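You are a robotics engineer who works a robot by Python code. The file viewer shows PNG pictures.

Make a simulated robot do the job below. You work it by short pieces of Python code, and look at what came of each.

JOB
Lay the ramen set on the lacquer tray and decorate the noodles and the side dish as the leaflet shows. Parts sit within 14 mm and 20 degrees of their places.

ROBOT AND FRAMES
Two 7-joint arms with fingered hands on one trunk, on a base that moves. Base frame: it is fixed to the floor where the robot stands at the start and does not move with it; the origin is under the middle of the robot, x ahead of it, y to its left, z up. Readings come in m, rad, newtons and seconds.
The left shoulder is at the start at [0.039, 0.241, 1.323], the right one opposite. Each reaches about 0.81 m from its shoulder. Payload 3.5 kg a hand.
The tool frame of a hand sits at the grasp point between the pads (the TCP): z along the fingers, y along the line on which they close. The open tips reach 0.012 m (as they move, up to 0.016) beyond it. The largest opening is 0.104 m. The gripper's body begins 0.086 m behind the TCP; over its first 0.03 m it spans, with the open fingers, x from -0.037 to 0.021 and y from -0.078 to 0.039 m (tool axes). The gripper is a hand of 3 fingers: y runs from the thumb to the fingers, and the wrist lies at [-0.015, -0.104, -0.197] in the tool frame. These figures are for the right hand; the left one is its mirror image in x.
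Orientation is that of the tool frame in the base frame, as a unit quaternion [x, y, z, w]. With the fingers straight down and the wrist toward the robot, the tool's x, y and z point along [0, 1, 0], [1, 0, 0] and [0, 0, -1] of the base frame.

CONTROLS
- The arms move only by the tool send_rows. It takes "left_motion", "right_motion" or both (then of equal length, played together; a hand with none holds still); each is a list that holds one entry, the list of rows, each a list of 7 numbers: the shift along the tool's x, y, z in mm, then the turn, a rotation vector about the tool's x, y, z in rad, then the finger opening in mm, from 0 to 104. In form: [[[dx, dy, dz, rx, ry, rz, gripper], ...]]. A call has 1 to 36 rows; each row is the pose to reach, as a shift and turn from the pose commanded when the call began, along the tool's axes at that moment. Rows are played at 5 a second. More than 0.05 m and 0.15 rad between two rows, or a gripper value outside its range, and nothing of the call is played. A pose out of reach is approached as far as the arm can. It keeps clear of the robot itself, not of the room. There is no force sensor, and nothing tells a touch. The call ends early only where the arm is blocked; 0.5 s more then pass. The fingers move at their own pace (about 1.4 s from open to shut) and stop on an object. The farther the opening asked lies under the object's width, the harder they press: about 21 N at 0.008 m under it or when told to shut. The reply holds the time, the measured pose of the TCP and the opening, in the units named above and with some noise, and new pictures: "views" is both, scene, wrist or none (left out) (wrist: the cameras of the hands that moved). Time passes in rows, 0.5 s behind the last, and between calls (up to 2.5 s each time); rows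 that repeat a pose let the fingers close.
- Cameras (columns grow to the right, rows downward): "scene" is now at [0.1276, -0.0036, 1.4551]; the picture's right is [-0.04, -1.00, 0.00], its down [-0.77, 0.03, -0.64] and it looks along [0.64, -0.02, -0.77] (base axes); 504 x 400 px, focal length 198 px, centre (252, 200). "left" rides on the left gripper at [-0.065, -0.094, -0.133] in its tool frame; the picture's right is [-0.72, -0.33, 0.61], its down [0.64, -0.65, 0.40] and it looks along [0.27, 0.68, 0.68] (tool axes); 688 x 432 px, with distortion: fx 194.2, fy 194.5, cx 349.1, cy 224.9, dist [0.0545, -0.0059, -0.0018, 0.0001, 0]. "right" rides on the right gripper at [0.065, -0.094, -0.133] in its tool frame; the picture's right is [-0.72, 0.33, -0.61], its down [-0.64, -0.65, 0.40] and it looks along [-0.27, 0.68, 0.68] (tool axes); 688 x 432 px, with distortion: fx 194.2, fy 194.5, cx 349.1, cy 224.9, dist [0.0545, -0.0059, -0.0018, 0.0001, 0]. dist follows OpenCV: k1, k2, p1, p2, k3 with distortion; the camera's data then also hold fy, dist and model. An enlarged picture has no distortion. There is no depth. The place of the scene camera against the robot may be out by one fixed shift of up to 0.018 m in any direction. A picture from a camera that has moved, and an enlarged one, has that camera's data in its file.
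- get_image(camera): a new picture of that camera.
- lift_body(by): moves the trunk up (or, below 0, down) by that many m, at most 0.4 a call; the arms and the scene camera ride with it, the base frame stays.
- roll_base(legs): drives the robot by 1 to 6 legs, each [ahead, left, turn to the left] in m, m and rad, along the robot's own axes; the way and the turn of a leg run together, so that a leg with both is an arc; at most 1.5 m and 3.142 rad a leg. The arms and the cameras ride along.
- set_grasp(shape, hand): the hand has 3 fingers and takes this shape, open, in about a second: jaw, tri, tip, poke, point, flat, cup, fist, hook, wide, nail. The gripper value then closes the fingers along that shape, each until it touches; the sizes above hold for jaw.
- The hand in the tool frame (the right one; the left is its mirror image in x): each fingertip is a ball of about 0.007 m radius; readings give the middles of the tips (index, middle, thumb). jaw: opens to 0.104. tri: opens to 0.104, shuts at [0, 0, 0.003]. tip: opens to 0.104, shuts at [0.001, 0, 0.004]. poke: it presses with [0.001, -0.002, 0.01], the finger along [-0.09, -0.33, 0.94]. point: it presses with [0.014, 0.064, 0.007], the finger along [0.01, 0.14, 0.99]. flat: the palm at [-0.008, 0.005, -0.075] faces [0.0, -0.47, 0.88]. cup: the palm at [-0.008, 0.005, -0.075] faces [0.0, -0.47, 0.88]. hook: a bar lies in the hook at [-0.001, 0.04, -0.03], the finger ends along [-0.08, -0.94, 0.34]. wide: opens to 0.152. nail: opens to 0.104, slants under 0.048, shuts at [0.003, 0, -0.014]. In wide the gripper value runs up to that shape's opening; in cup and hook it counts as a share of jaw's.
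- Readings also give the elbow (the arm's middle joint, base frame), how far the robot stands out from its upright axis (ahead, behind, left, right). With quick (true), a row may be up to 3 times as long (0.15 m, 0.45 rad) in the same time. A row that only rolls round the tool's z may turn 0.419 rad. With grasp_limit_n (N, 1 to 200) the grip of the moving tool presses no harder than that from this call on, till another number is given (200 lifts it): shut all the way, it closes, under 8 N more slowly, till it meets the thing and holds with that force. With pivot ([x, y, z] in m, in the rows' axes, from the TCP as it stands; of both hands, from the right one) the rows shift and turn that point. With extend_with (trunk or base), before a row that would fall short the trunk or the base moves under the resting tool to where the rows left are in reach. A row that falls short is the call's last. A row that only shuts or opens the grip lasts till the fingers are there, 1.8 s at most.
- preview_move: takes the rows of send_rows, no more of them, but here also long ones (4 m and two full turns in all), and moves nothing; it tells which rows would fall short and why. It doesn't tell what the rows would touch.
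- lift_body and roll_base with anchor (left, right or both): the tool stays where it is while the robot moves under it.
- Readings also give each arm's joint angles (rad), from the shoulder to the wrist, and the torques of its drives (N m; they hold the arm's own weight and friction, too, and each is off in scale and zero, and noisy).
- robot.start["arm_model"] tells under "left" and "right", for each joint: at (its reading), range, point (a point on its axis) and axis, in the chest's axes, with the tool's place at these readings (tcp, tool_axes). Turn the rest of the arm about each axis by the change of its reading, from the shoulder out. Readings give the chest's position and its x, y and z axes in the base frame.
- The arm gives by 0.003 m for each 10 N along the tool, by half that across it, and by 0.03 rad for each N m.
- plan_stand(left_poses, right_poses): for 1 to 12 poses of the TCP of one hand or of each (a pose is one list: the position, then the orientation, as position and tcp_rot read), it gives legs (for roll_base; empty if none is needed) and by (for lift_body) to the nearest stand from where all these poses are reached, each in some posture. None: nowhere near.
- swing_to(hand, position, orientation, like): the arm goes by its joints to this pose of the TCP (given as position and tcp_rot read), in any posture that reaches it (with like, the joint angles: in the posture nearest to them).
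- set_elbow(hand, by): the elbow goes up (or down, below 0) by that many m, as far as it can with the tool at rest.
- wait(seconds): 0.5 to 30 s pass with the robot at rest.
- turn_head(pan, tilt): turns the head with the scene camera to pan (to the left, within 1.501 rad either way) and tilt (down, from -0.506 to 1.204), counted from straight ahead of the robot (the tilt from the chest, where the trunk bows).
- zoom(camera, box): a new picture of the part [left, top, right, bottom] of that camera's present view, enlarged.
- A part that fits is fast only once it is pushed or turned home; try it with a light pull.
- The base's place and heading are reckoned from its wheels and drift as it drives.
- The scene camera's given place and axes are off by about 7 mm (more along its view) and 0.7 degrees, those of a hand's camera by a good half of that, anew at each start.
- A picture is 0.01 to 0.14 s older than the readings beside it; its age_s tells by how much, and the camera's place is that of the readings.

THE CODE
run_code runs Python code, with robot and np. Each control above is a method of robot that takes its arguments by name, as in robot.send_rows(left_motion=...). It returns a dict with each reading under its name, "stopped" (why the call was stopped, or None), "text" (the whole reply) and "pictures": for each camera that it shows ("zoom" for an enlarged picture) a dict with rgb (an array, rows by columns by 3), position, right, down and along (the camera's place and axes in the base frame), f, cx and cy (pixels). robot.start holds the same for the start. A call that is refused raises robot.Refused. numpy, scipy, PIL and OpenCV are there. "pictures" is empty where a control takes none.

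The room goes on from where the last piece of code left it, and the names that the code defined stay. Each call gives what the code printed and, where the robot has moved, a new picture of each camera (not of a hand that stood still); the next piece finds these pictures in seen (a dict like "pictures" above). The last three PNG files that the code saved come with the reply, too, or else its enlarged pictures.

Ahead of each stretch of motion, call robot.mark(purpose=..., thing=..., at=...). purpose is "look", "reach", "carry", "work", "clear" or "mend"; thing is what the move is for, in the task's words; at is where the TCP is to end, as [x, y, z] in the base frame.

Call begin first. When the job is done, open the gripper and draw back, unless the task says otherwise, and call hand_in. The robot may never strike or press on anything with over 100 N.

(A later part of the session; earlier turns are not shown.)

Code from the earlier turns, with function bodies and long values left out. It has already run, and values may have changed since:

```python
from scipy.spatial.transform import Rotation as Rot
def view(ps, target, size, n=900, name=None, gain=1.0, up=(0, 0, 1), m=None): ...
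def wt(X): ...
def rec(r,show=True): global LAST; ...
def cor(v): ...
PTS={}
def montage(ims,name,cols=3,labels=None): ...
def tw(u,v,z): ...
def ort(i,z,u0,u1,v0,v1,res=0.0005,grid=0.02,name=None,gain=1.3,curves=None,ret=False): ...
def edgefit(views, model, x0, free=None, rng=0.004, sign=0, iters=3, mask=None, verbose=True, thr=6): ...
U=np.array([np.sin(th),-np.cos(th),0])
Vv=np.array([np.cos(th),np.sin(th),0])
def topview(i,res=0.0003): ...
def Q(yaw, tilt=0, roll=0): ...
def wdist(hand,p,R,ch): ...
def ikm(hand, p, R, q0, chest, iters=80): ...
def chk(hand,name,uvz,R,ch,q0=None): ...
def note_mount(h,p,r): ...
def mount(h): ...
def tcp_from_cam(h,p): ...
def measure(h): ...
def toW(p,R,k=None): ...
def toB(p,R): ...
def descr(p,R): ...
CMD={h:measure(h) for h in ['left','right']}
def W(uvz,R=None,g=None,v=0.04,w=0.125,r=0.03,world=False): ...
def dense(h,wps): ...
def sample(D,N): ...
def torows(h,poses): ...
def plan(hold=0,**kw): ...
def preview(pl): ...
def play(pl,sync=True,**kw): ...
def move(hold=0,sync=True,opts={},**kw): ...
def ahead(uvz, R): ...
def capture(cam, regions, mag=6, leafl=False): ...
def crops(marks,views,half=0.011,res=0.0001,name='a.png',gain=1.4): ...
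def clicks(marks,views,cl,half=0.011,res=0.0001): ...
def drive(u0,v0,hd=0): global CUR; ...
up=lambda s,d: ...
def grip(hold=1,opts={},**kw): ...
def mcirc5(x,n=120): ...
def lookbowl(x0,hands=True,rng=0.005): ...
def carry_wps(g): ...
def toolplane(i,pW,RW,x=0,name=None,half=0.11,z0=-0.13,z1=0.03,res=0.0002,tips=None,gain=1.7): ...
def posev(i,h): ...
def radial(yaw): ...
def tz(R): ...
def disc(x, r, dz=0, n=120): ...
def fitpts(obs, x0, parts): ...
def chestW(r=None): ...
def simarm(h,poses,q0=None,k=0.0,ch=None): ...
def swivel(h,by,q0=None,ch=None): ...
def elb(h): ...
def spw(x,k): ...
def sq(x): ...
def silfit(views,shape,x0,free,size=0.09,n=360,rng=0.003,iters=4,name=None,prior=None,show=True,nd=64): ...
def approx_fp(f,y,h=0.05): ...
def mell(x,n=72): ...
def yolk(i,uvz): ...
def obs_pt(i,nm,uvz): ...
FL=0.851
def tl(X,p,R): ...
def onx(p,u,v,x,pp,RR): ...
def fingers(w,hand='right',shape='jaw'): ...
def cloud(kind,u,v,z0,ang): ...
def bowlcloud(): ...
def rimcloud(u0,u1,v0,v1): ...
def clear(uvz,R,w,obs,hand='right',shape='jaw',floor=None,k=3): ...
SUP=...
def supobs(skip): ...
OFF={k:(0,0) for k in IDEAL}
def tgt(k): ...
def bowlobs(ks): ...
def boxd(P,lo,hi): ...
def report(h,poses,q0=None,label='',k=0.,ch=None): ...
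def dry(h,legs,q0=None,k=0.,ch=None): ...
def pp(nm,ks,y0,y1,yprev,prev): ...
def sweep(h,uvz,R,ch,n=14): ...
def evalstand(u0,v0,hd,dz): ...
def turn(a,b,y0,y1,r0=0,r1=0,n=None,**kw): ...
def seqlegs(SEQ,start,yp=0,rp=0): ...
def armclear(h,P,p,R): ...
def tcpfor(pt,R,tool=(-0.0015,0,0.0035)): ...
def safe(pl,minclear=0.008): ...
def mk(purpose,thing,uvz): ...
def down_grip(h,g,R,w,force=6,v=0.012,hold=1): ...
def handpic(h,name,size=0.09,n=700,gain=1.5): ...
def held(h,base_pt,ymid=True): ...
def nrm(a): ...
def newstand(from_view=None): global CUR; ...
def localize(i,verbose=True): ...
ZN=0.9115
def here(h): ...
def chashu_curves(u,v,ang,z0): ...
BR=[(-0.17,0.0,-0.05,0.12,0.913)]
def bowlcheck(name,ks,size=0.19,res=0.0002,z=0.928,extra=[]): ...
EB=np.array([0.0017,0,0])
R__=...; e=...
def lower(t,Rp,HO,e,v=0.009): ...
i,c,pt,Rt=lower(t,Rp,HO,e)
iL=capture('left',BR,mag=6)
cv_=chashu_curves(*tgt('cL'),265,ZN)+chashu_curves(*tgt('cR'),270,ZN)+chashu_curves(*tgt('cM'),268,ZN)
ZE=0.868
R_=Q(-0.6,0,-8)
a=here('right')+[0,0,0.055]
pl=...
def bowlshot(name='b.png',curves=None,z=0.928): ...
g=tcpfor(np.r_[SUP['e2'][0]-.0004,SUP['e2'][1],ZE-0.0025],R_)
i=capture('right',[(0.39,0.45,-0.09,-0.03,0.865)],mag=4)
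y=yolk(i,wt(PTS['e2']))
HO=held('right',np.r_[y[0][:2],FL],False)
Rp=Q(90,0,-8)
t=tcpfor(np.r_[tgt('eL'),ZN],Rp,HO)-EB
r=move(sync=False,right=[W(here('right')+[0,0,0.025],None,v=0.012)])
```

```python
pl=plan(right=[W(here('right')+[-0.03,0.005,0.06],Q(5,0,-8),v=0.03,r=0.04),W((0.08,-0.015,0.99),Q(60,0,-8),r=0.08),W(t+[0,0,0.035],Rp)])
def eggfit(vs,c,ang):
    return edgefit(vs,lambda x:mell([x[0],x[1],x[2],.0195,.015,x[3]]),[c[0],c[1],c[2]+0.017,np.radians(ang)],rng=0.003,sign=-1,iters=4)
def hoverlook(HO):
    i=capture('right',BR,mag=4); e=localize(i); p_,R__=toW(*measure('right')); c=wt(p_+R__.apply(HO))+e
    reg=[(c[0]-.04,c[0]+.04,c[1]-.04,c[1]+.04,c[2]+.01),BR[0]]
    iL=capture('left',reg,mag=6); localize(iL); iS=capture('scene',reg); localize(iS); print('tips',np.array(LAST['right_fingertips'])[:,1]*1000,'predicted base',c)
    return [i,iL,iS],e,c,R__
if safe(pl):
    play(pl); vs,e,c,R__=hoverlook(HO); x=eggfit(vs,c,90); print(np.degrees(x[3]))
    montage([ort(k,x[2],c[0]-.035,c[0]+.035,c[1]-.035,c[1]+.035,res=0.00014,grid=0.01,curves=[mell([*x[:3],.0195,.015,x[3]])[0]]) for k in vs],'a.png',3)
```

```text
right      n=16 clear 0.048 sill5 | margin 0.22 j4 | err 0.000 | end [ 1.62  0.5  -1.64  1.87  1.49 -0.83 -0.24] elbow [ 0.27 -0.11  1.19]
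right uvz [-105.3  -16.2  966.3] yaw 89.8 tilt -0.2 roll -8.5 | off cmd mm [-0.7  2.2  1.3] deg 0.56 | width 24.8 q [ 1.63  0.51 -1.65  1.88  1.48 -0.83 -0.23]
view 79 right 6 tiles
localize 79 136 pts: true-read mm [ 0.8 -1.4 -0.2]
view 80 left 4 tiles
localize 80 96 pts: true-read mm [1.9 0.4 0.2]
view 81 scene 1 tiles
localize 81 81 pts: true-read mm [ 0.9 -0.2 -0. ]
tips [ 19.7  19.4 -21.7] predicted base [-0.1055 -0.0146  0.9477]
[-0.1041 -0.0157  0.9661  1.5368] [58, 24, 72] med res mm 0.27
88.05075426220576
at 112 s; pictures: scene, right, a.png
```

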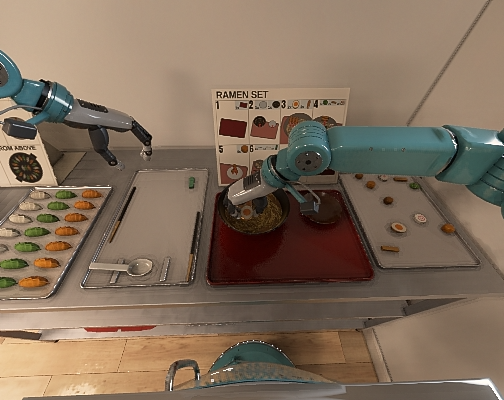

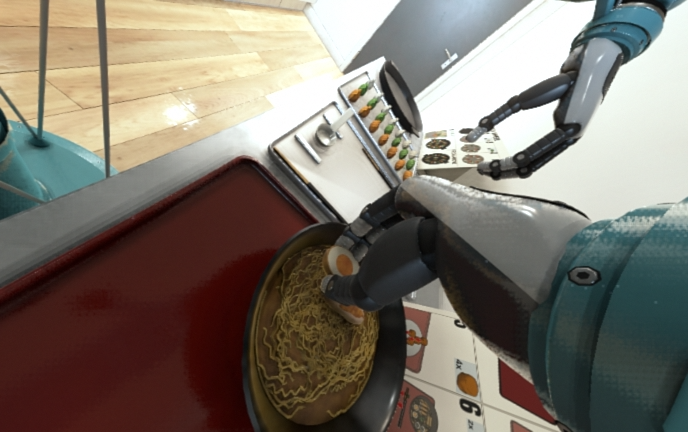

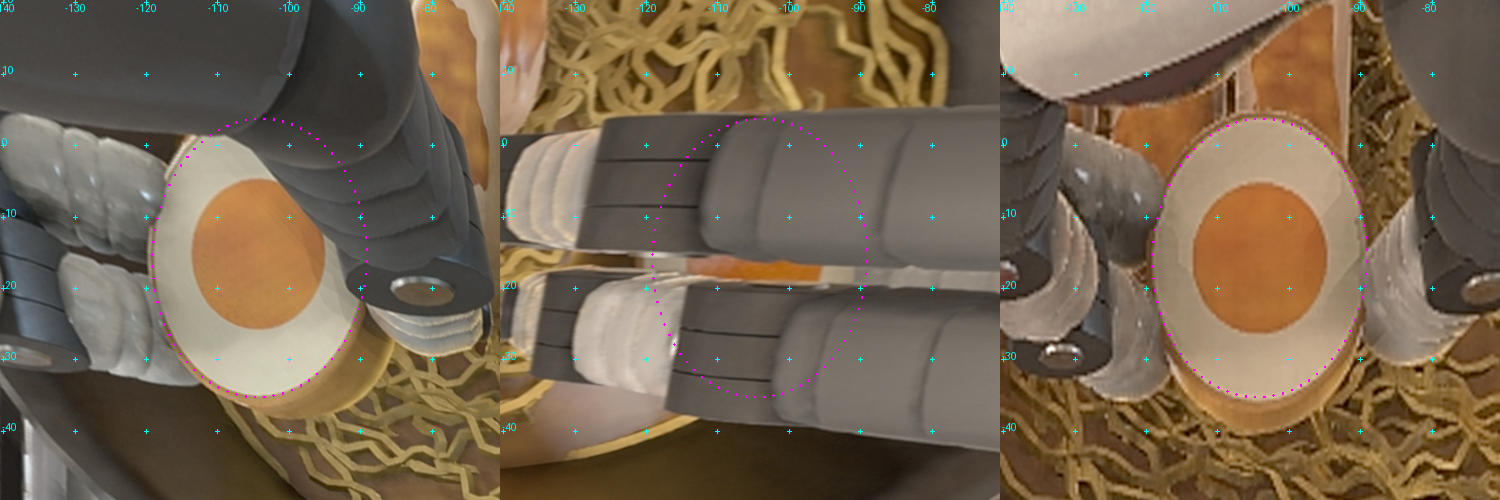

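```python
HO=HO+R__.inv().apply(tw(x[0],x[1],x[2]-0.0173)-tw(*c))
Rp=Q(91.5,0,-8); t=tcpfor(np.r_[tgt('eL'),ZN],Rp,HO); print(clear(t,Rp,35,bowlobs(['cR','cL','cM']),k=4))
i,c,pt,Rt=lower(t,Rp,HO,e)
def release(w0,w1,h='right'):
    p0,R0=toW(*CMD[h]); r=play({h:[(p0,R0,float(w)) for w in (w0,(w0+w1)/2,w1)]},sync=False); print(np.array(r[h+'_fingertips'])[:,1]*1000); CMD[h]=measure(h)
if c[2]-ZN<0.002:
    mk('clear','egg half',t+[0,0,0.05]); release(25,35)
    i=capture('right',BR,mag=4); localize(i)
    ort(i,ZN+.0173,c[0]-.04,c[0]+.04,c[1]-.04,c[1]+.04,res=0.00014,grid=0.01,name='a.png',curves=[mell([*tgt('eL'),ZN+.0173,.0195,.015,np.pi/2])[0]])
```

```text
[(5.7, 'i-wall'), (10.4, 'm-cL'), (11.4, 'm-cM'), (14.2, 'm-wall')]
right uvz [-103.6  -17.   928.2] yaw 91.3 tilt -0.1 roll -8.0 | off cmd mm [ 1.7 -0.6 -0.8] deg 0.20 | width 24.8 q [ 1.55  0.5  -1.67  1.84  1.45 -0.78 -0.3 ]
view 82 right 6 tiles
localize 82 115 pts: true-read mm [ 0.2 -0.9  0.4]
tcp [ 0.8 -0.6 -0.4] piece base at [-103.1  -16.2  911.1] tips [ 19.7  19.4 -21.7]
right uvz [-103.4  -17.5  929.4] yaw 91.8 tilt -0.2 roll -7.9 | off cmd mm [ 1.9 -1.1  0.4] deg 0.31 | width 32.1 q [ 1.55  0.5  -1.67  1.83  1.46 -0.78 -0.31]
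[ 24.9  24.7 -24.8]
view 83 right 6 tiles
localize 83 111 pts: true-read mm [-0.1 -0.7 -0.8]
at 115 s; pictures: scene, right, a.png
```

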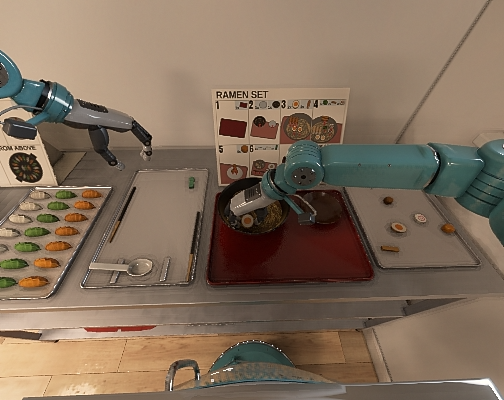

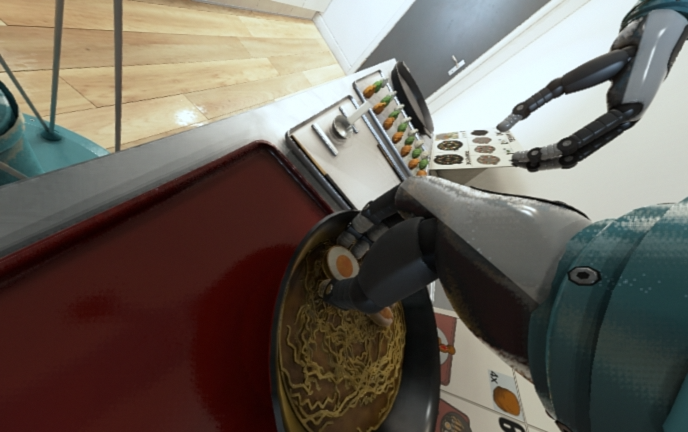

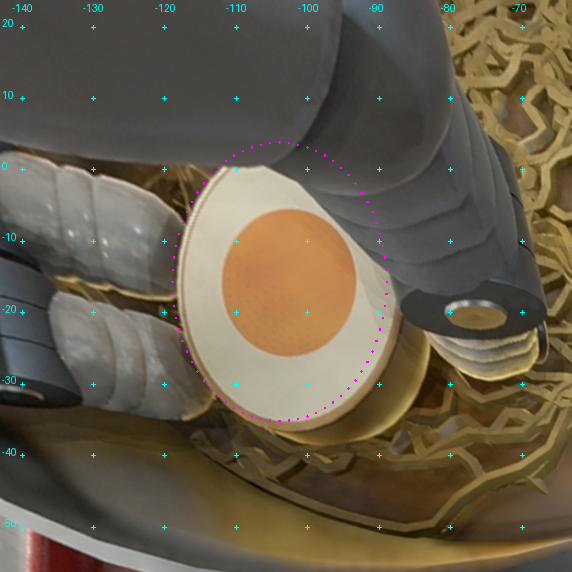

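```python
OFF['eL']=(0.9,0); OFF['eR']=(2.5,2.5)
YE=-33; R_=Q(-16.7+90+YE); g=tcpfor(np.r_[SUP['e1'][:2],ZE-0.0025],R_)
print(clear(np.r_[tgt('eR'),ZN+.0195],Q(YE),44,bowlobs(['cR','cL','cM','eL']),k=3))
h0=here('right')
pl=plan(right=[W(h0+[0.0006,0,0.002],None,38,v=0.002,r=0),W(h0+[0,0,0.055],None,v=0.016,r=0.02),W(g+[-0.01,0,0.075],R_,52,r=0.03),W(g+[0,0,0.035],R_,52,v=0.025)])
mk('reach','egg half',g)
if safe(pl):
    play(pl); print(elb('right'))
    i=capture('right',[(0.30,0.36,-0.04,0.02,0.865)],mag=4); y=yolk(i,wt(PTS['e1'])); print(y,SUP['e1'])
    ort(i,ZE,0.295,0.375,-0.05,0.03,res=0.00015,grid=0.01,name='a.png',curves=[mell([*SUP['e1'][:2],ZE,.0195,.015,-0.29])[0]])
    bowlshot(curves=[mell([*tgt('eL'),ZN+.0173,.0195,.015,np.pi/2])[0]])
```

```text
[(5.9, 't-wall'), (7.0, 't-eL'), (22.9, 'm-wall')]
right      n=18 clear 0.037 sill6 | margin 0.42 j4 | err 0.000 | end [ 1.48  1.51 -1.7   1.73  1.94 -0.69 -0.73] elbow [ 0.45 -0.34  1.2 ]
right uvz [331.9 -11.8 900.8] yaw 40.3 tilt -0.1 roll 0.2 | off cmd mm [-0.3 -2.2 -3.2] deg 0.21 | width 50.1 q [ 1.35  1.5  -1.58  1.72  1.94 -0.69 -0.74]
[ 0.4462 -0.3411  1.1954]
view 84 right 1 tiles
(array([ 0.3329, -0.0091,  0.868 ]), np.float64(294.77)) (np.float64(0.3333127562900593), np.float64(-0.008590082815814188), np.float64(-16.7))
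view 85 scene 4 tiles
view 86 left 6 tiles
localize 85 128 pts: true-read mm [ 1.4 -0.1 -0.1]
localize 86 103 pts: true-read mm [1.9 0.1 0.5]
at 120 s; pictures: scene, right, a.png, b.png
```

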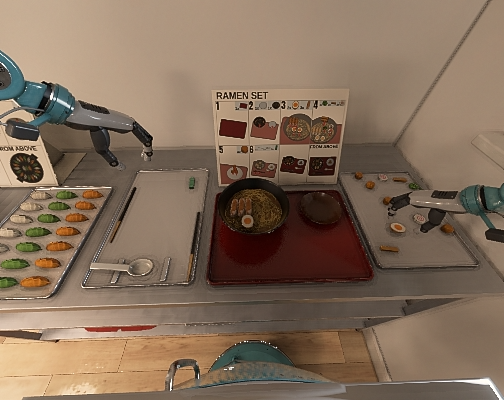

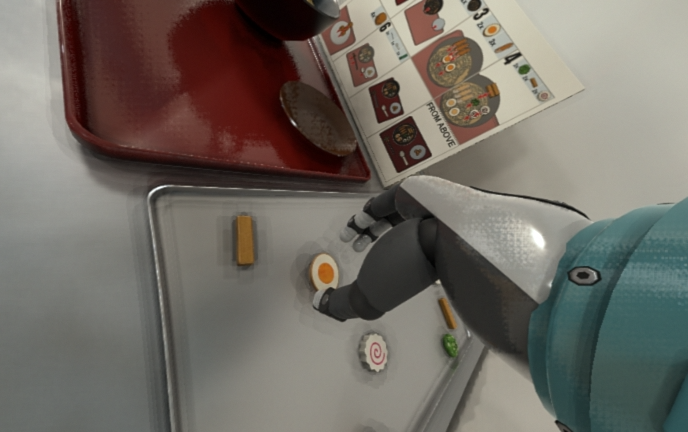

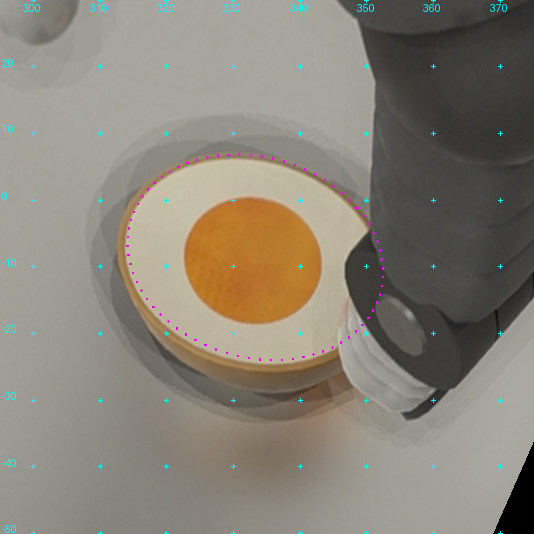

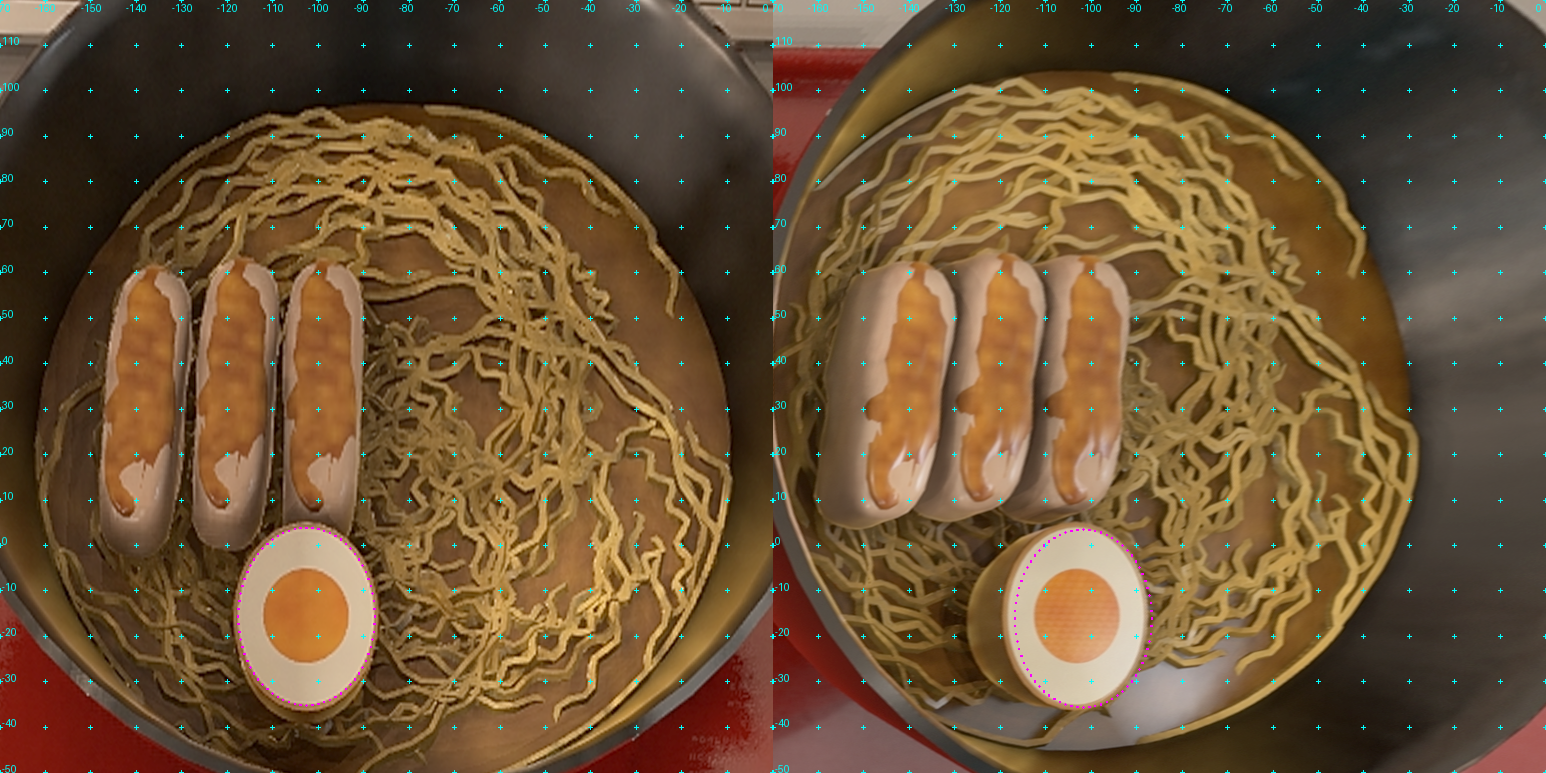

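```python
def resync(h,m=None,gp=0.8,gr=0.3):
    m=m or measure(h); p0,R0=CMD[h]; CMD[h]=(p0+gp*(m[0]-p0),Rot.from_rotvec((m[1]*R0.inv()).as_rotvec()*gr)*R0)
_play=play
def play(pl,sync=True,**kw):
    r=_play(pl,False,**kw)
    if sync and not r['stopped']:
        for h in pl: resync(h)
    return r
def release(w0,w1,h='right'):
    p0,R0=toW(*CMD[h]); r=play({h:[(p0,R0,float(w)) for w in (w0,(w0+w1)/2,w1)]},sync=False); print(np.array(r[h+'_fingertips'])[:,1]*1000); resync(h,gp=0.5,gr=0.15)
g=tcpfor(np.r_[SUP['e1'][0]-.0003,SUP['e1'][1]-.0004,ZE-0.0025],R_)
r=down_grip('right',g,R_,48,force=5)
i=capture('right',[(0.30,0.36,-0.04,0.02,0.865)],mag=4); y=yolk(i,wt(PTS['e1'])); print(y)
HO=held('right',np.r_[y[0][:2],FL],False)
Rp=Q(YE); t=tcpfor(np.r_[tgt('eR'),ZN],Rp,HO)-EB
mk('carry','egg half',t)
r=move(sync=False,right=[W(here('right')+[0,0,0.025],None,v=0.012)]); print(np.array(r['right_fingertips'])*1000)
i=handpic('right','a.png',0.08); p_,R__=toW(*measure('right')); c=wt(p_+R__.apply(HO))
iS=capture('scene',[(0.30,0.36,-0.04,0.02,0.89)]); x=eggfit([i,iS],c,-16.7); print(c,np.degrees(x[3]))
```

```text
right uvz [331.3  -7.8 869.1] yaw 40.3 tilt -0.1 roll 0.1 | off cmd mm [-0.6  2.2  0.1] deg 0.15 | width 48.3 q [ 1.28  1.45 -1.6   1.66  1.97 -0.61 -0.8 ]
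right uvz [331.5  -7.9 869.3] yaw 40.3 tilt -0.1 roll 0.1 | off cmd mm [-0.4  2.1  0.3] deg 0.12 | width 12.4 q [ 1.28  1.45 -1.6   1.66  1.97 -0.61 -0.8 ]
[[  6.3   8.5   5.3]
 [-10.5  16.1   3.5]
 [ -0.4 -17.9   2.8]]
view 87 right 1 tiles
(array([0.3383, 0.0022, 0.868 ]), np.float64(50.78))
held at [-11.7   3.3  18.2]
right uvz [332.8  -9.2 892.4] yaw 40.3 tilt -0.1 roll 0.1 | off cmd mm [ 0.9  0.7 -1.6] deg 0.16 | width 0.0 q [ 1.32  1.49 -1.57  1.7   1.94 -0.67 -0.74]
[[  6.1   3.6   4.6]
 [-11.1   3.4   3.3]
 [ -0.1  -6.2   3. ]]
view 88 right 2 tiles
view 89 scene 1 tiles
[ 0.3403 -0.0009  0.8925 -0.3075] [32, 37] med res mm 0.48
[0.3397 0.0008 0.874 ] -17.61743803765785
at 124 s; pictures: scene, right, a.png
```

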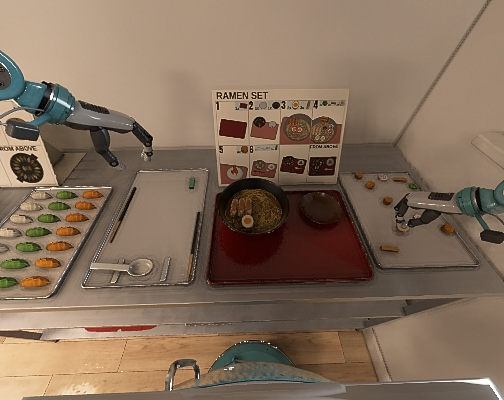

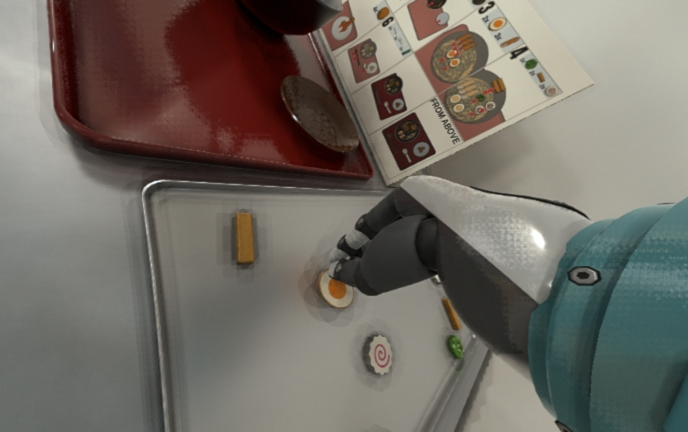

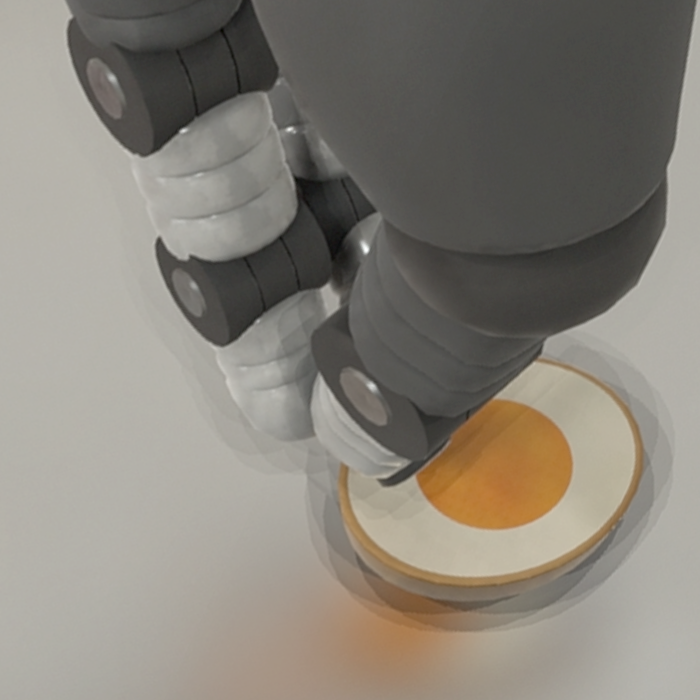

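```python
i=capture('right',[(0.30,0.39,-0.04,0.05,0.865)],mag=4); iS=capture('scene',[(0.30,0.39,-0.04,0.05,0.865)])
montage([ort(k,ZE,0.30,0.39,-0.04,0.05,res=0.00015,grid=0.01) for k in (i,iS)],'a.png',2)
```

```text
view 90 right 2 tiles
view 91 scene 1 tiles
at 124 s; pictures: a.png
```

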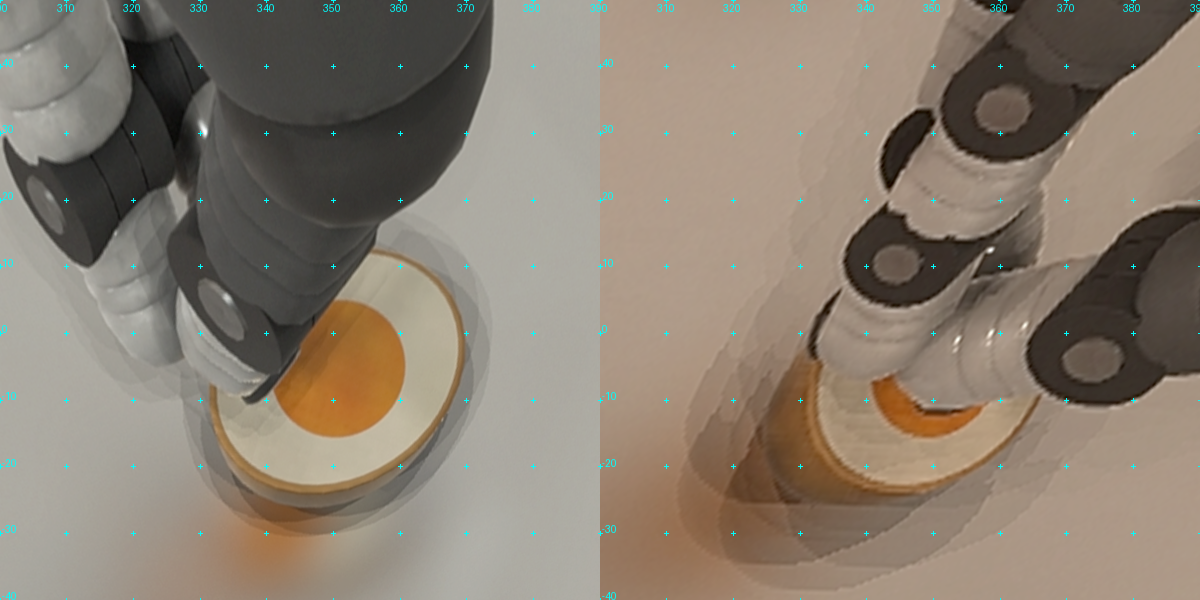

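```python
x=edgefit([i,iS],lambda x:mell([x[0],x[1],x[2],.0195,.015,x[3]]),[0.3505,-0.0053,ZE,np.radians(42)],free=[0,1,3],rng=0.002,sign=-1,iters=4,mask=lambda k,P:(P[:,1]<-0.012)|((P[:,0]>0.36)&(k==i)))
SUP['e1']=(x[0],x[1],np.degrees(x[3])); print(SUP['e1'])
def fingers(w,hand='right',shape='jaw'):
    t=w/2+7
    ch_={'thumb':[(0,-t,4,7.8),(0,-t-12,-16,8.5),(0,-26-.66*t,-47,11)],
         'index':[(6,t,4.5,7.3),(6,t+8,-8.2,8),(8,t+18-.24*t,-33,8.5)],
         'middle':[(-11,t,4.5,7.3),(-11,t+16-.1*t,-7,8),(-12,t+32-.33*t,-32,8.5)]}
    if shape=='tip': del ch_['middle']; ch_['index']=[(x-5,y,z,r) for x,y,z,r in ch_['index']]
    res={}
    for k,c in ch_.items():
        c=np.array(c,float); S=np.concatenate([np.linspace(c[i],c[i+1],8) for i in range(2)])/1000
        if hand=='left': S[:,0]*=-1
        res[k]=S
    return res
for off in [(0,3),(0,5)]:
  for tl_ in [-4,-8,-12]:
    OFF['eR']=off; Rp=Q(-3,tl_); t=tcpfor(np.r_[tgt('eR'),ZN+.0155],Rp,(-0.0012,-0.001,0.0035)); print(off,tl_,clear(t,Rp,42,bowlobs(['cR','cL','cM','eL']),k=3))
```

```text
[ 0.3509 -0.0059  0.868   0.6558] [46, 27] med res mm 0.22
(np.float64(0.35085787998710444), np.float64(-0.005866459701907324), np.float64(37.5732518476632))
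(0, 3) -4 [(3.5, 't-wall'), (13.1, 'i-cR'), (16.7, 't-eL')]
(0, 3) -8 [(4.7, 't-wall'), (12.8, 'i-cR'), (16.6, 't-eL')]
(0, 3) -12 [(5.8, 't-wall'), (12.6, 'i-cR'), (16.6, 't-eL')]
(0, 5) -4 [(5.2, 't-wall'), (12.8, 'i-cR'), (15.7, 't-eL')]
(0, 5) -8 [(6.4, 't-wall'), (12.6, 'i-cR'), (15.6, 't-eL')]
(0, 5) -12 [(7.5, 't-wall'), (12.4, 'i-cR'), (15.7, 't-eL')]
at 124 s; pictures: none, as the robot has not moved
```

```python
OFF['eR']=(0,4); resync('right')
R_=Q(SUP['e1'][2]-90+3,-4); g=tcpfor(np.r_[SUP['e1'][:2],ZE-0.003],R_,(-0.0012,-0.0008,0.0035))
mk('mend','egg half',g)
pl=plan(right=[W(g+[0,0,0.03],R_,54,v=0.025)])
if safe(pl):
    play(pl); print(elb('right'))
    i=capture('right',[(0.32,0.38,-0.04,0.03,0.865)],mag=4); iS=capture('scene',[(0.30,0.39,-0.04,0.05,0.865)])
    for k in (i,iS):
        x=edgefit([k],lambda x:mell([x[0],x[1],x[2],.0195,.015,x[3]]),[*SUP['e1'][:2],ZE,np.radians(39)],free=[0,1,3],rng=0.0015,sign=-1,iters=4); print(np.degrees(x[3]))
    montage([ort(k,ZE,0.31,0.39,-0.045,0.035,res=0.00014,grid=0.01,curves=[mell([*SUP['e1'][:2],ZE,.0195,.015,np.radians(SUP['e1'][2])])[0]]) for k in (i,iS)],'a.png',2)
```

```text
right      n=14 clear 0.036 sill5 | margin 0.49 j4 | err 0.000 | end [ 1.34  1.36 -1.55  2.    0.77 -1.33  1.69] elbow [ 0.44 -0.3   1.18]
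right uvz [350.   -3.9 901.2] yaw -49.6 tilt -4.2 roll 0.4 | off cmd mm [-0.9  0.4  2.8] deg 0.45 | width 52.7 q [ 1.31  1.36 -1.52  1.99  0.77 -1.32  1.68]
[ 0.4341 -0.3009  1.1825]
view 92 right 2 tiles
view 93 scene 1 tiles
[ 0.3498 -0.0042  0.868   0.5958] [72] med res mm 0.17
34.13679975136711
[ 0.3493 -0.0057  0.868   0.6158] [60] med res mm 0.06
35.28463805649009
at 127 s; pictures: scene, right, a.png
```

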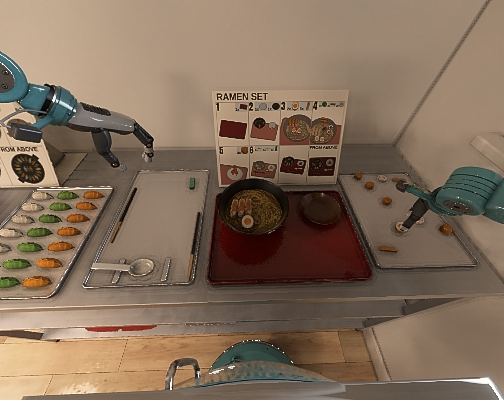

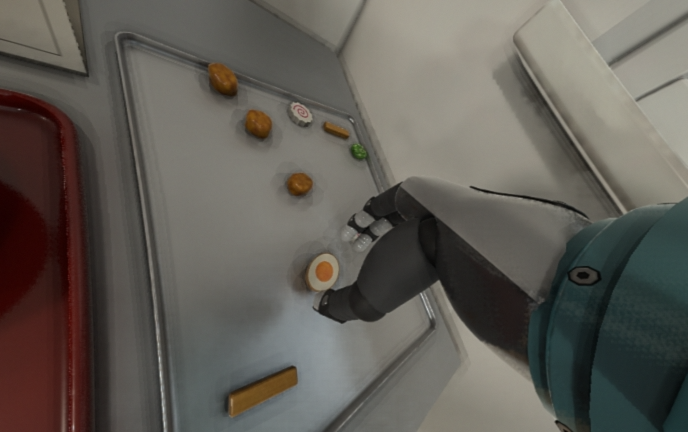

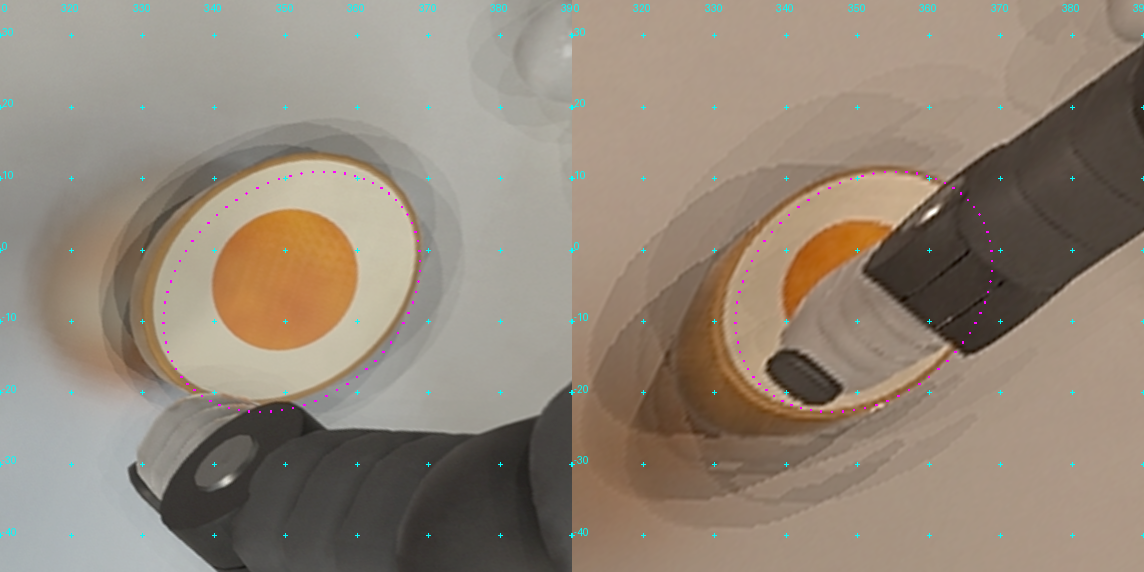

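```python
SUP['e1']=(0.3498,-0.0043,34.5)
R_=Q(-52.9,-4); TP=(-0.0012,-0.0012,0.0035); g=tcpfor(np.r_[SUP['e1'][:2],ZE-0.003],R_,TP)
r=move(sync=False,right=[W(g,R_,47,v=0.01)])
def egg_in_hand(c,ang):
    i=capture('right',[(c[0]-.03,c[0]+.03,c[1]-.03,c[1]+.03,c[2])],mag=4)
    x=edgefit([i],lambda x:mell([x[0],x[1],x[2],.0195,.015,x[3]]),[c[0],c[1],c[2],np.radians(ang)],free=[0,1,3],rng=0.002,sign=-1,iters=4)
    p_,R__=toW(*measure('right')); o=R__.inv().apply(tw(x[0],x[1],c[2]-0.003)-p_); print('in tool',(o*1000).round(1),'axis',np.degrees(x[3]),np.array(LAST['right_fingertips'])*1000); return i,x,o
i,x,o=egg_in_hand([*SUP['e1'][:2],ZE],34.5)
view(cor(i),tw(*g),0.09,700,'a.png',1.5);
```

```text
right uvz [349.9  -1.4 868.2] yaw -53.0 tilt -3.9 roll 0.2 | off cmd mm [-0.4  1.  -0.2] deg 0.22 | width 46.6 q [ 1.24  1.3  -1.54  1.93  0.71 -1.31  1.78]
view 94 right 2 tiles
[ 0.3496 -0.0034  0.868   0.5936] [67] med res mm 0.07
in tool [-1.4 -1.2  3.3] axis 34.00870747988634 [[  5.6  30.3   3.8]
 [-10.6  32.    4.3]
 [  0.6 -32.2   3.2]]
at 129 s; pictures: scene, right, a.png
```

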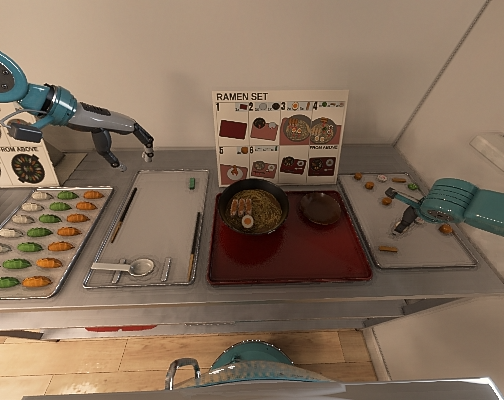

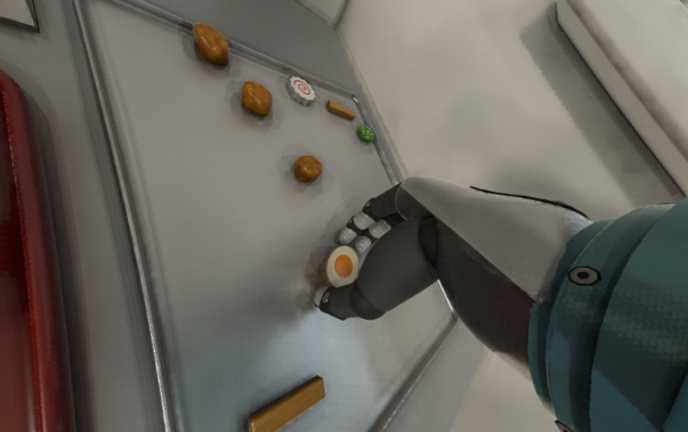

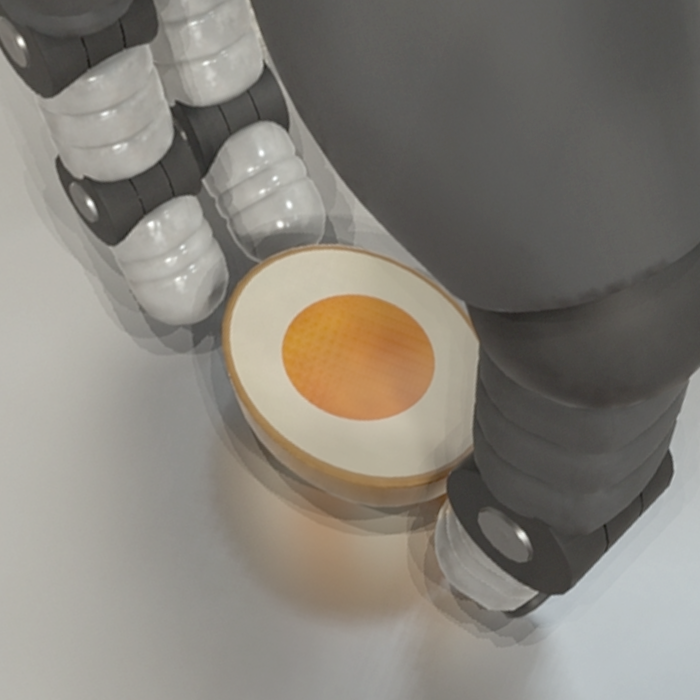

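```python
r=grip(1,opts=dict(grasp_limit_n=4),right=0)
i,x,o=egg_in_hand([x[0],x[1],ZE],34)
view(cor(i),tw(*g),0.09,700,'a.png',1.5);
```

```text
right uvz [350.6  -2.4 866.1] yaw -52.8 tilt -4.0 roll 0.3 | off cmd mm [ 0.3  0.1 -2.3] deg 0.27 | width 24.4 q [ 1.24  1.3  -1.54  1.93  0.71 -1.31  1.78]
view 95 right 2 tiles
[ 0.3486 -0.0036  0.868   0.2377] [38] med res mm 0.55
in tool [ 0.2 -2.2  1.3] axis 13.617711516780306 [[  6.   14.9   3.6]
 [-11.4  18.3   4.9]
 [  0.2 -19.2   2.5]]
at 130 s; pictures: scene, right, a.png
```

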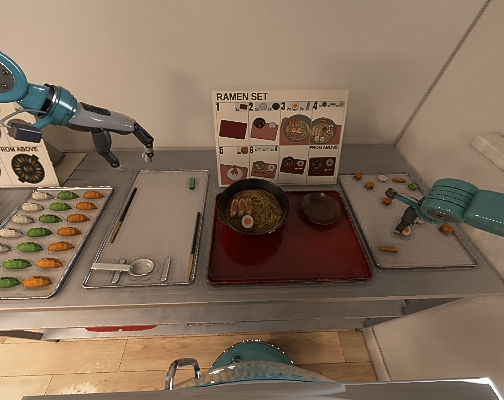

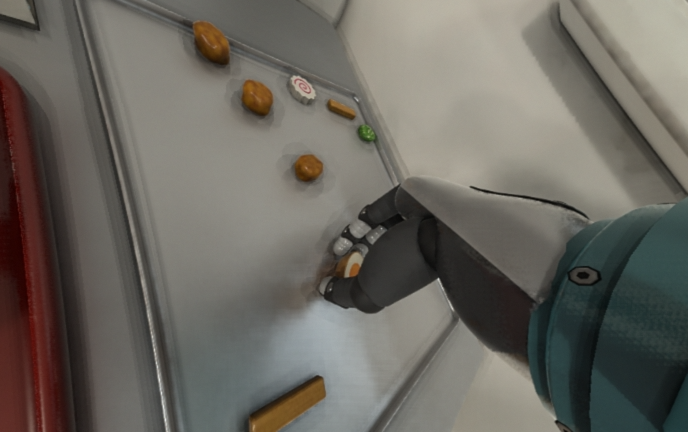

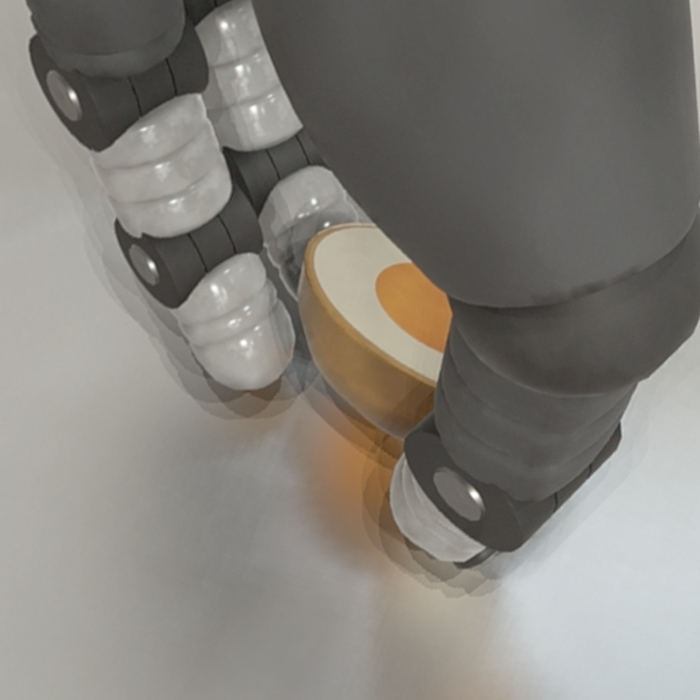

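```python
iS=capture('scene',[(0.30,0.39,-0.04,0.05,0.865)]); view(cor(iS),tw(*g),0.1,700,'a.png',1.5)
iL=capture('left',[(0.30,0.39,-0.04,0.05,0.865)])
if iL: view(cor(iL),tw(*g),0.1,700,'b.png',1.5)
view(cor(87),tw(0.333,-0.008,0.868),0.09,700,'c.png',1.5);
```

```text
view 96 scene 1 tiles
view 97 left 1 tiles
at 130 s; pictures: a.png, b.png, c.png
```

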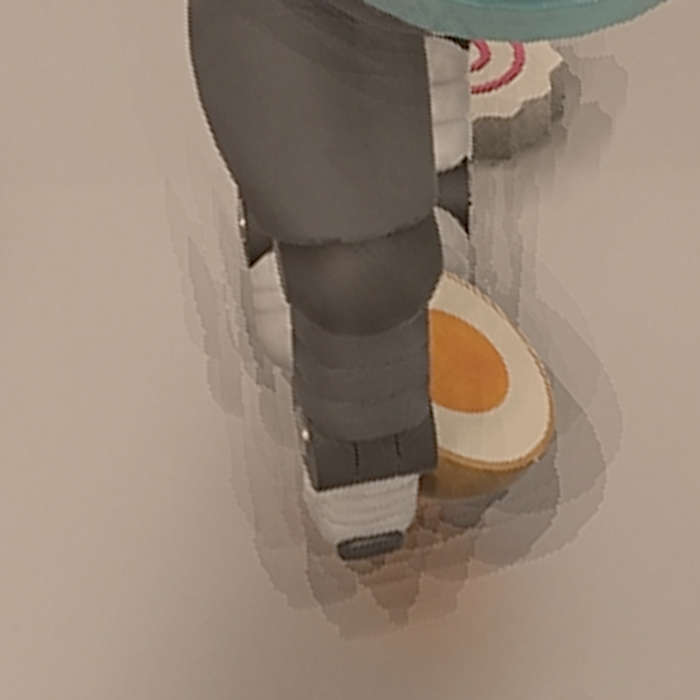

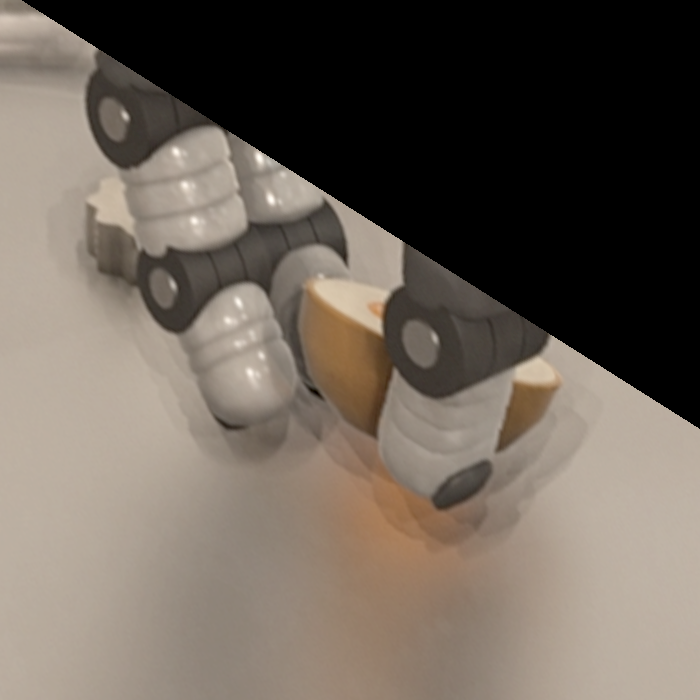

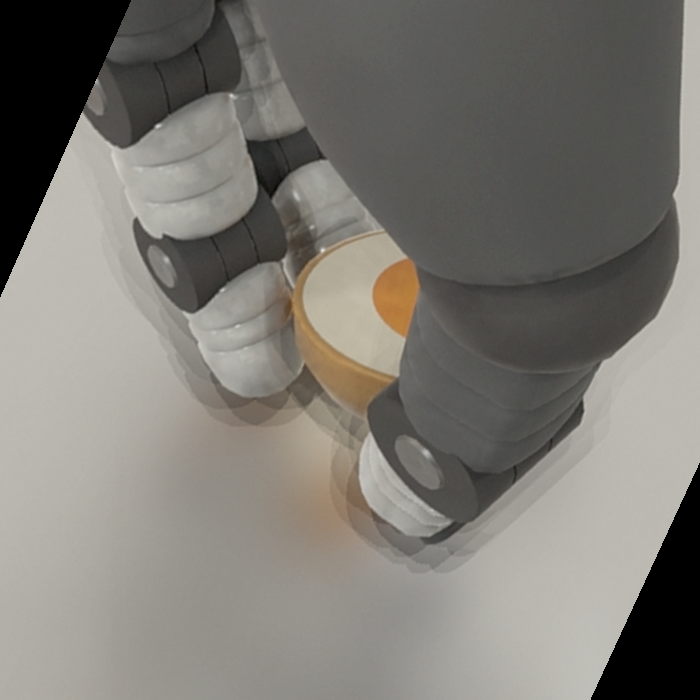

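```python
mk('mend','egg half',g+[0,0,0.03])
p0,R0=toW(*CMD['right'])
r=play({'right':[(p0,R0,float(w)) for w in (22,26,30,35,41,48,56,56)]},sync=False)
i=capture('right',[(0.31,0.40,-0.05,0.04,0.865)],mag=4); iS=capture('scene',[(0.30,0.39,-0.04,0.05,0.865)])
montage([ort(k,ZE,0.31,0.40,-0.05,0.04,res=0.00015,grid=0.01) for k in (i,iS)],'a.png',2)
```

```text
right uvz [350.7  -1.5 868.9] yaw -52.9 tilt -3.7 roll 0.3 | off cmd mm [0.5 1.  0.5] deg 0.38 | width 57.2 q [ 1.24  1.3  -1.54  1.93  0.7  -1.31  1.78]
view 98 right 2 tiles
view 99 scene 1 tiles
at 134 s; pictures: scene, right, a.png
```

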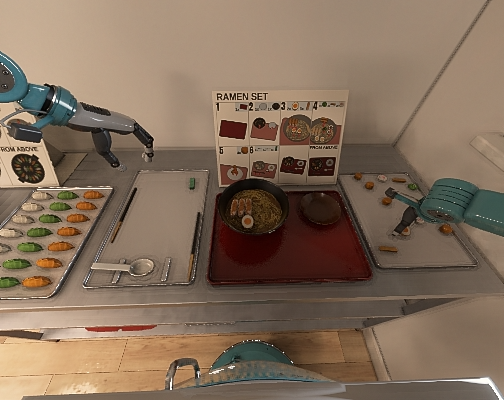

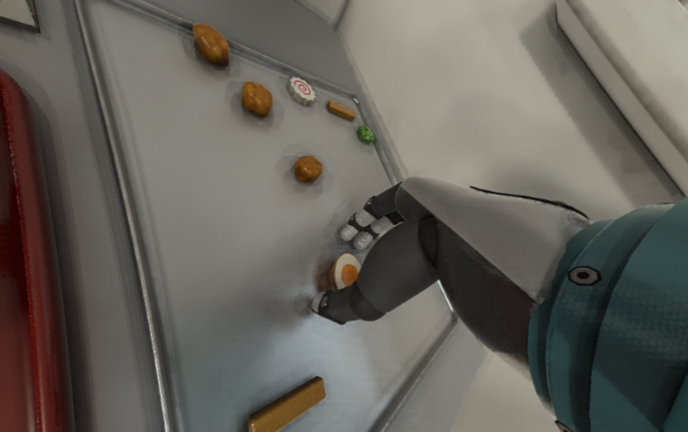

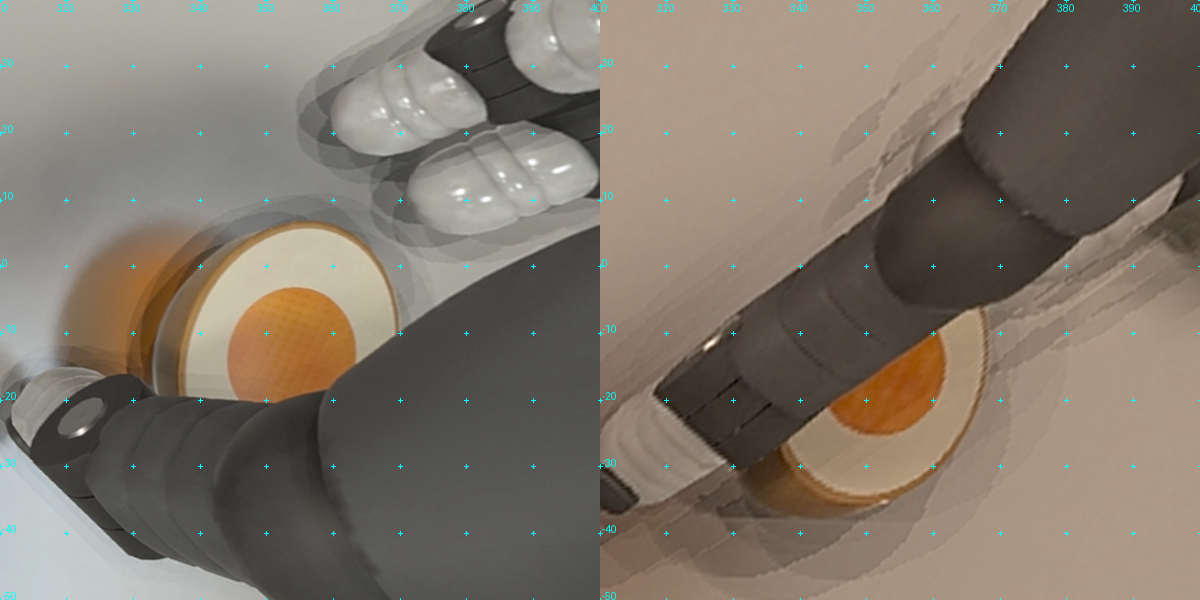

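```python
x=edgefit([i,iS],lambda x:mell([x[0],x[1],x[2],.0195,.015,x[3]]),[0.3533,-0.014,ZE,np.radians(72)],free=[0,1,3],rng=0.002,sign=-1,iters=4,mask=lambda k,P:(P[:,1]>-0.01) if k==i else (P[:,1]<-0.027))
SUP['e1']=(x[0],x[1],np.degrees(x[3])); print(SUP['e1']); resync('right')
R_=Q(SUP['e1'][2]-180); TP=(-0.0015,-0.0005,0.0035); g=tcpfor(np.r_[SUP['e1'][:2],ZE-0.0015],R_,TP)
pl=plan(right=[W(here('right')+[0,0,0.028],None,v=0.014,r=0.005),W(g+[0,0,0.03],R_,46,v=0.025)])
if safe(pl):
    play(pl); print(elb('right'))
    i=capture('right',[(0.32,0.39,-0.05,0.02,0.865)],mag=4); iS=capture('scene',[(0.30,0.39,-0.04,0.05,0.865)])
    for k in (iS,i):
        x=edgefit([k],lambda x:mell([x[0],x[1],x[2],.0195,.015,x[3]]),[*SUP['e1'][:2],ZE,np.radians(SUP['e1'][2])],free=[0,1,3],rng=0.002,sign=-1,iters=4); print(np.degrees(x[3]))
    montage([ort(k,ZE,0.315,0.395,-0.055,0.025,res=0.00014,grid=0.01,curves=[mell([*x[:3],.0195,.015,x[3]])[0]]) for k in (i,iS)],'a.png',2)
```

```text
[ 0.3539 -0.0134  0.868   1.2782] [32, 9] med res mm 0.08
(np.float64(0.35389047345484365), np.float64(-0.013394924028940696), np.float64(73.2368212111838))
right      n=11 clear 0.047 sill2 | margin 0.08 j6 | err 0.000 | end [ 1.29  1.06 -1.43  1.72  0.97 -1.92  2.49] elbow [ 0.4  -0.23  1.15]
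right uvz [352.5 -13.1 898.1] yaw -106.8 tilt -0.4 roll -0.0 | off cmd mm [-2.3 -1.  -1.9] deg 0.40 | width 45.6 q [ 1.32  1.07 -1.46  1.72  0.99 -1.91  2.5 ]
[ 0.3994 -0.2282  1.1533]
view 100 right 2 tiles
view 101 scene 1 tiles
[ 0.352  -0.0153  0.868   1.2301] [72] med res mm 0.06
70.47717694283348
[ 0.3509 -0.0138  0.868   1.2415] [64] med res mm 0.01
71.13028677332386
at 136 s; pictures: scene, right, a.png
```

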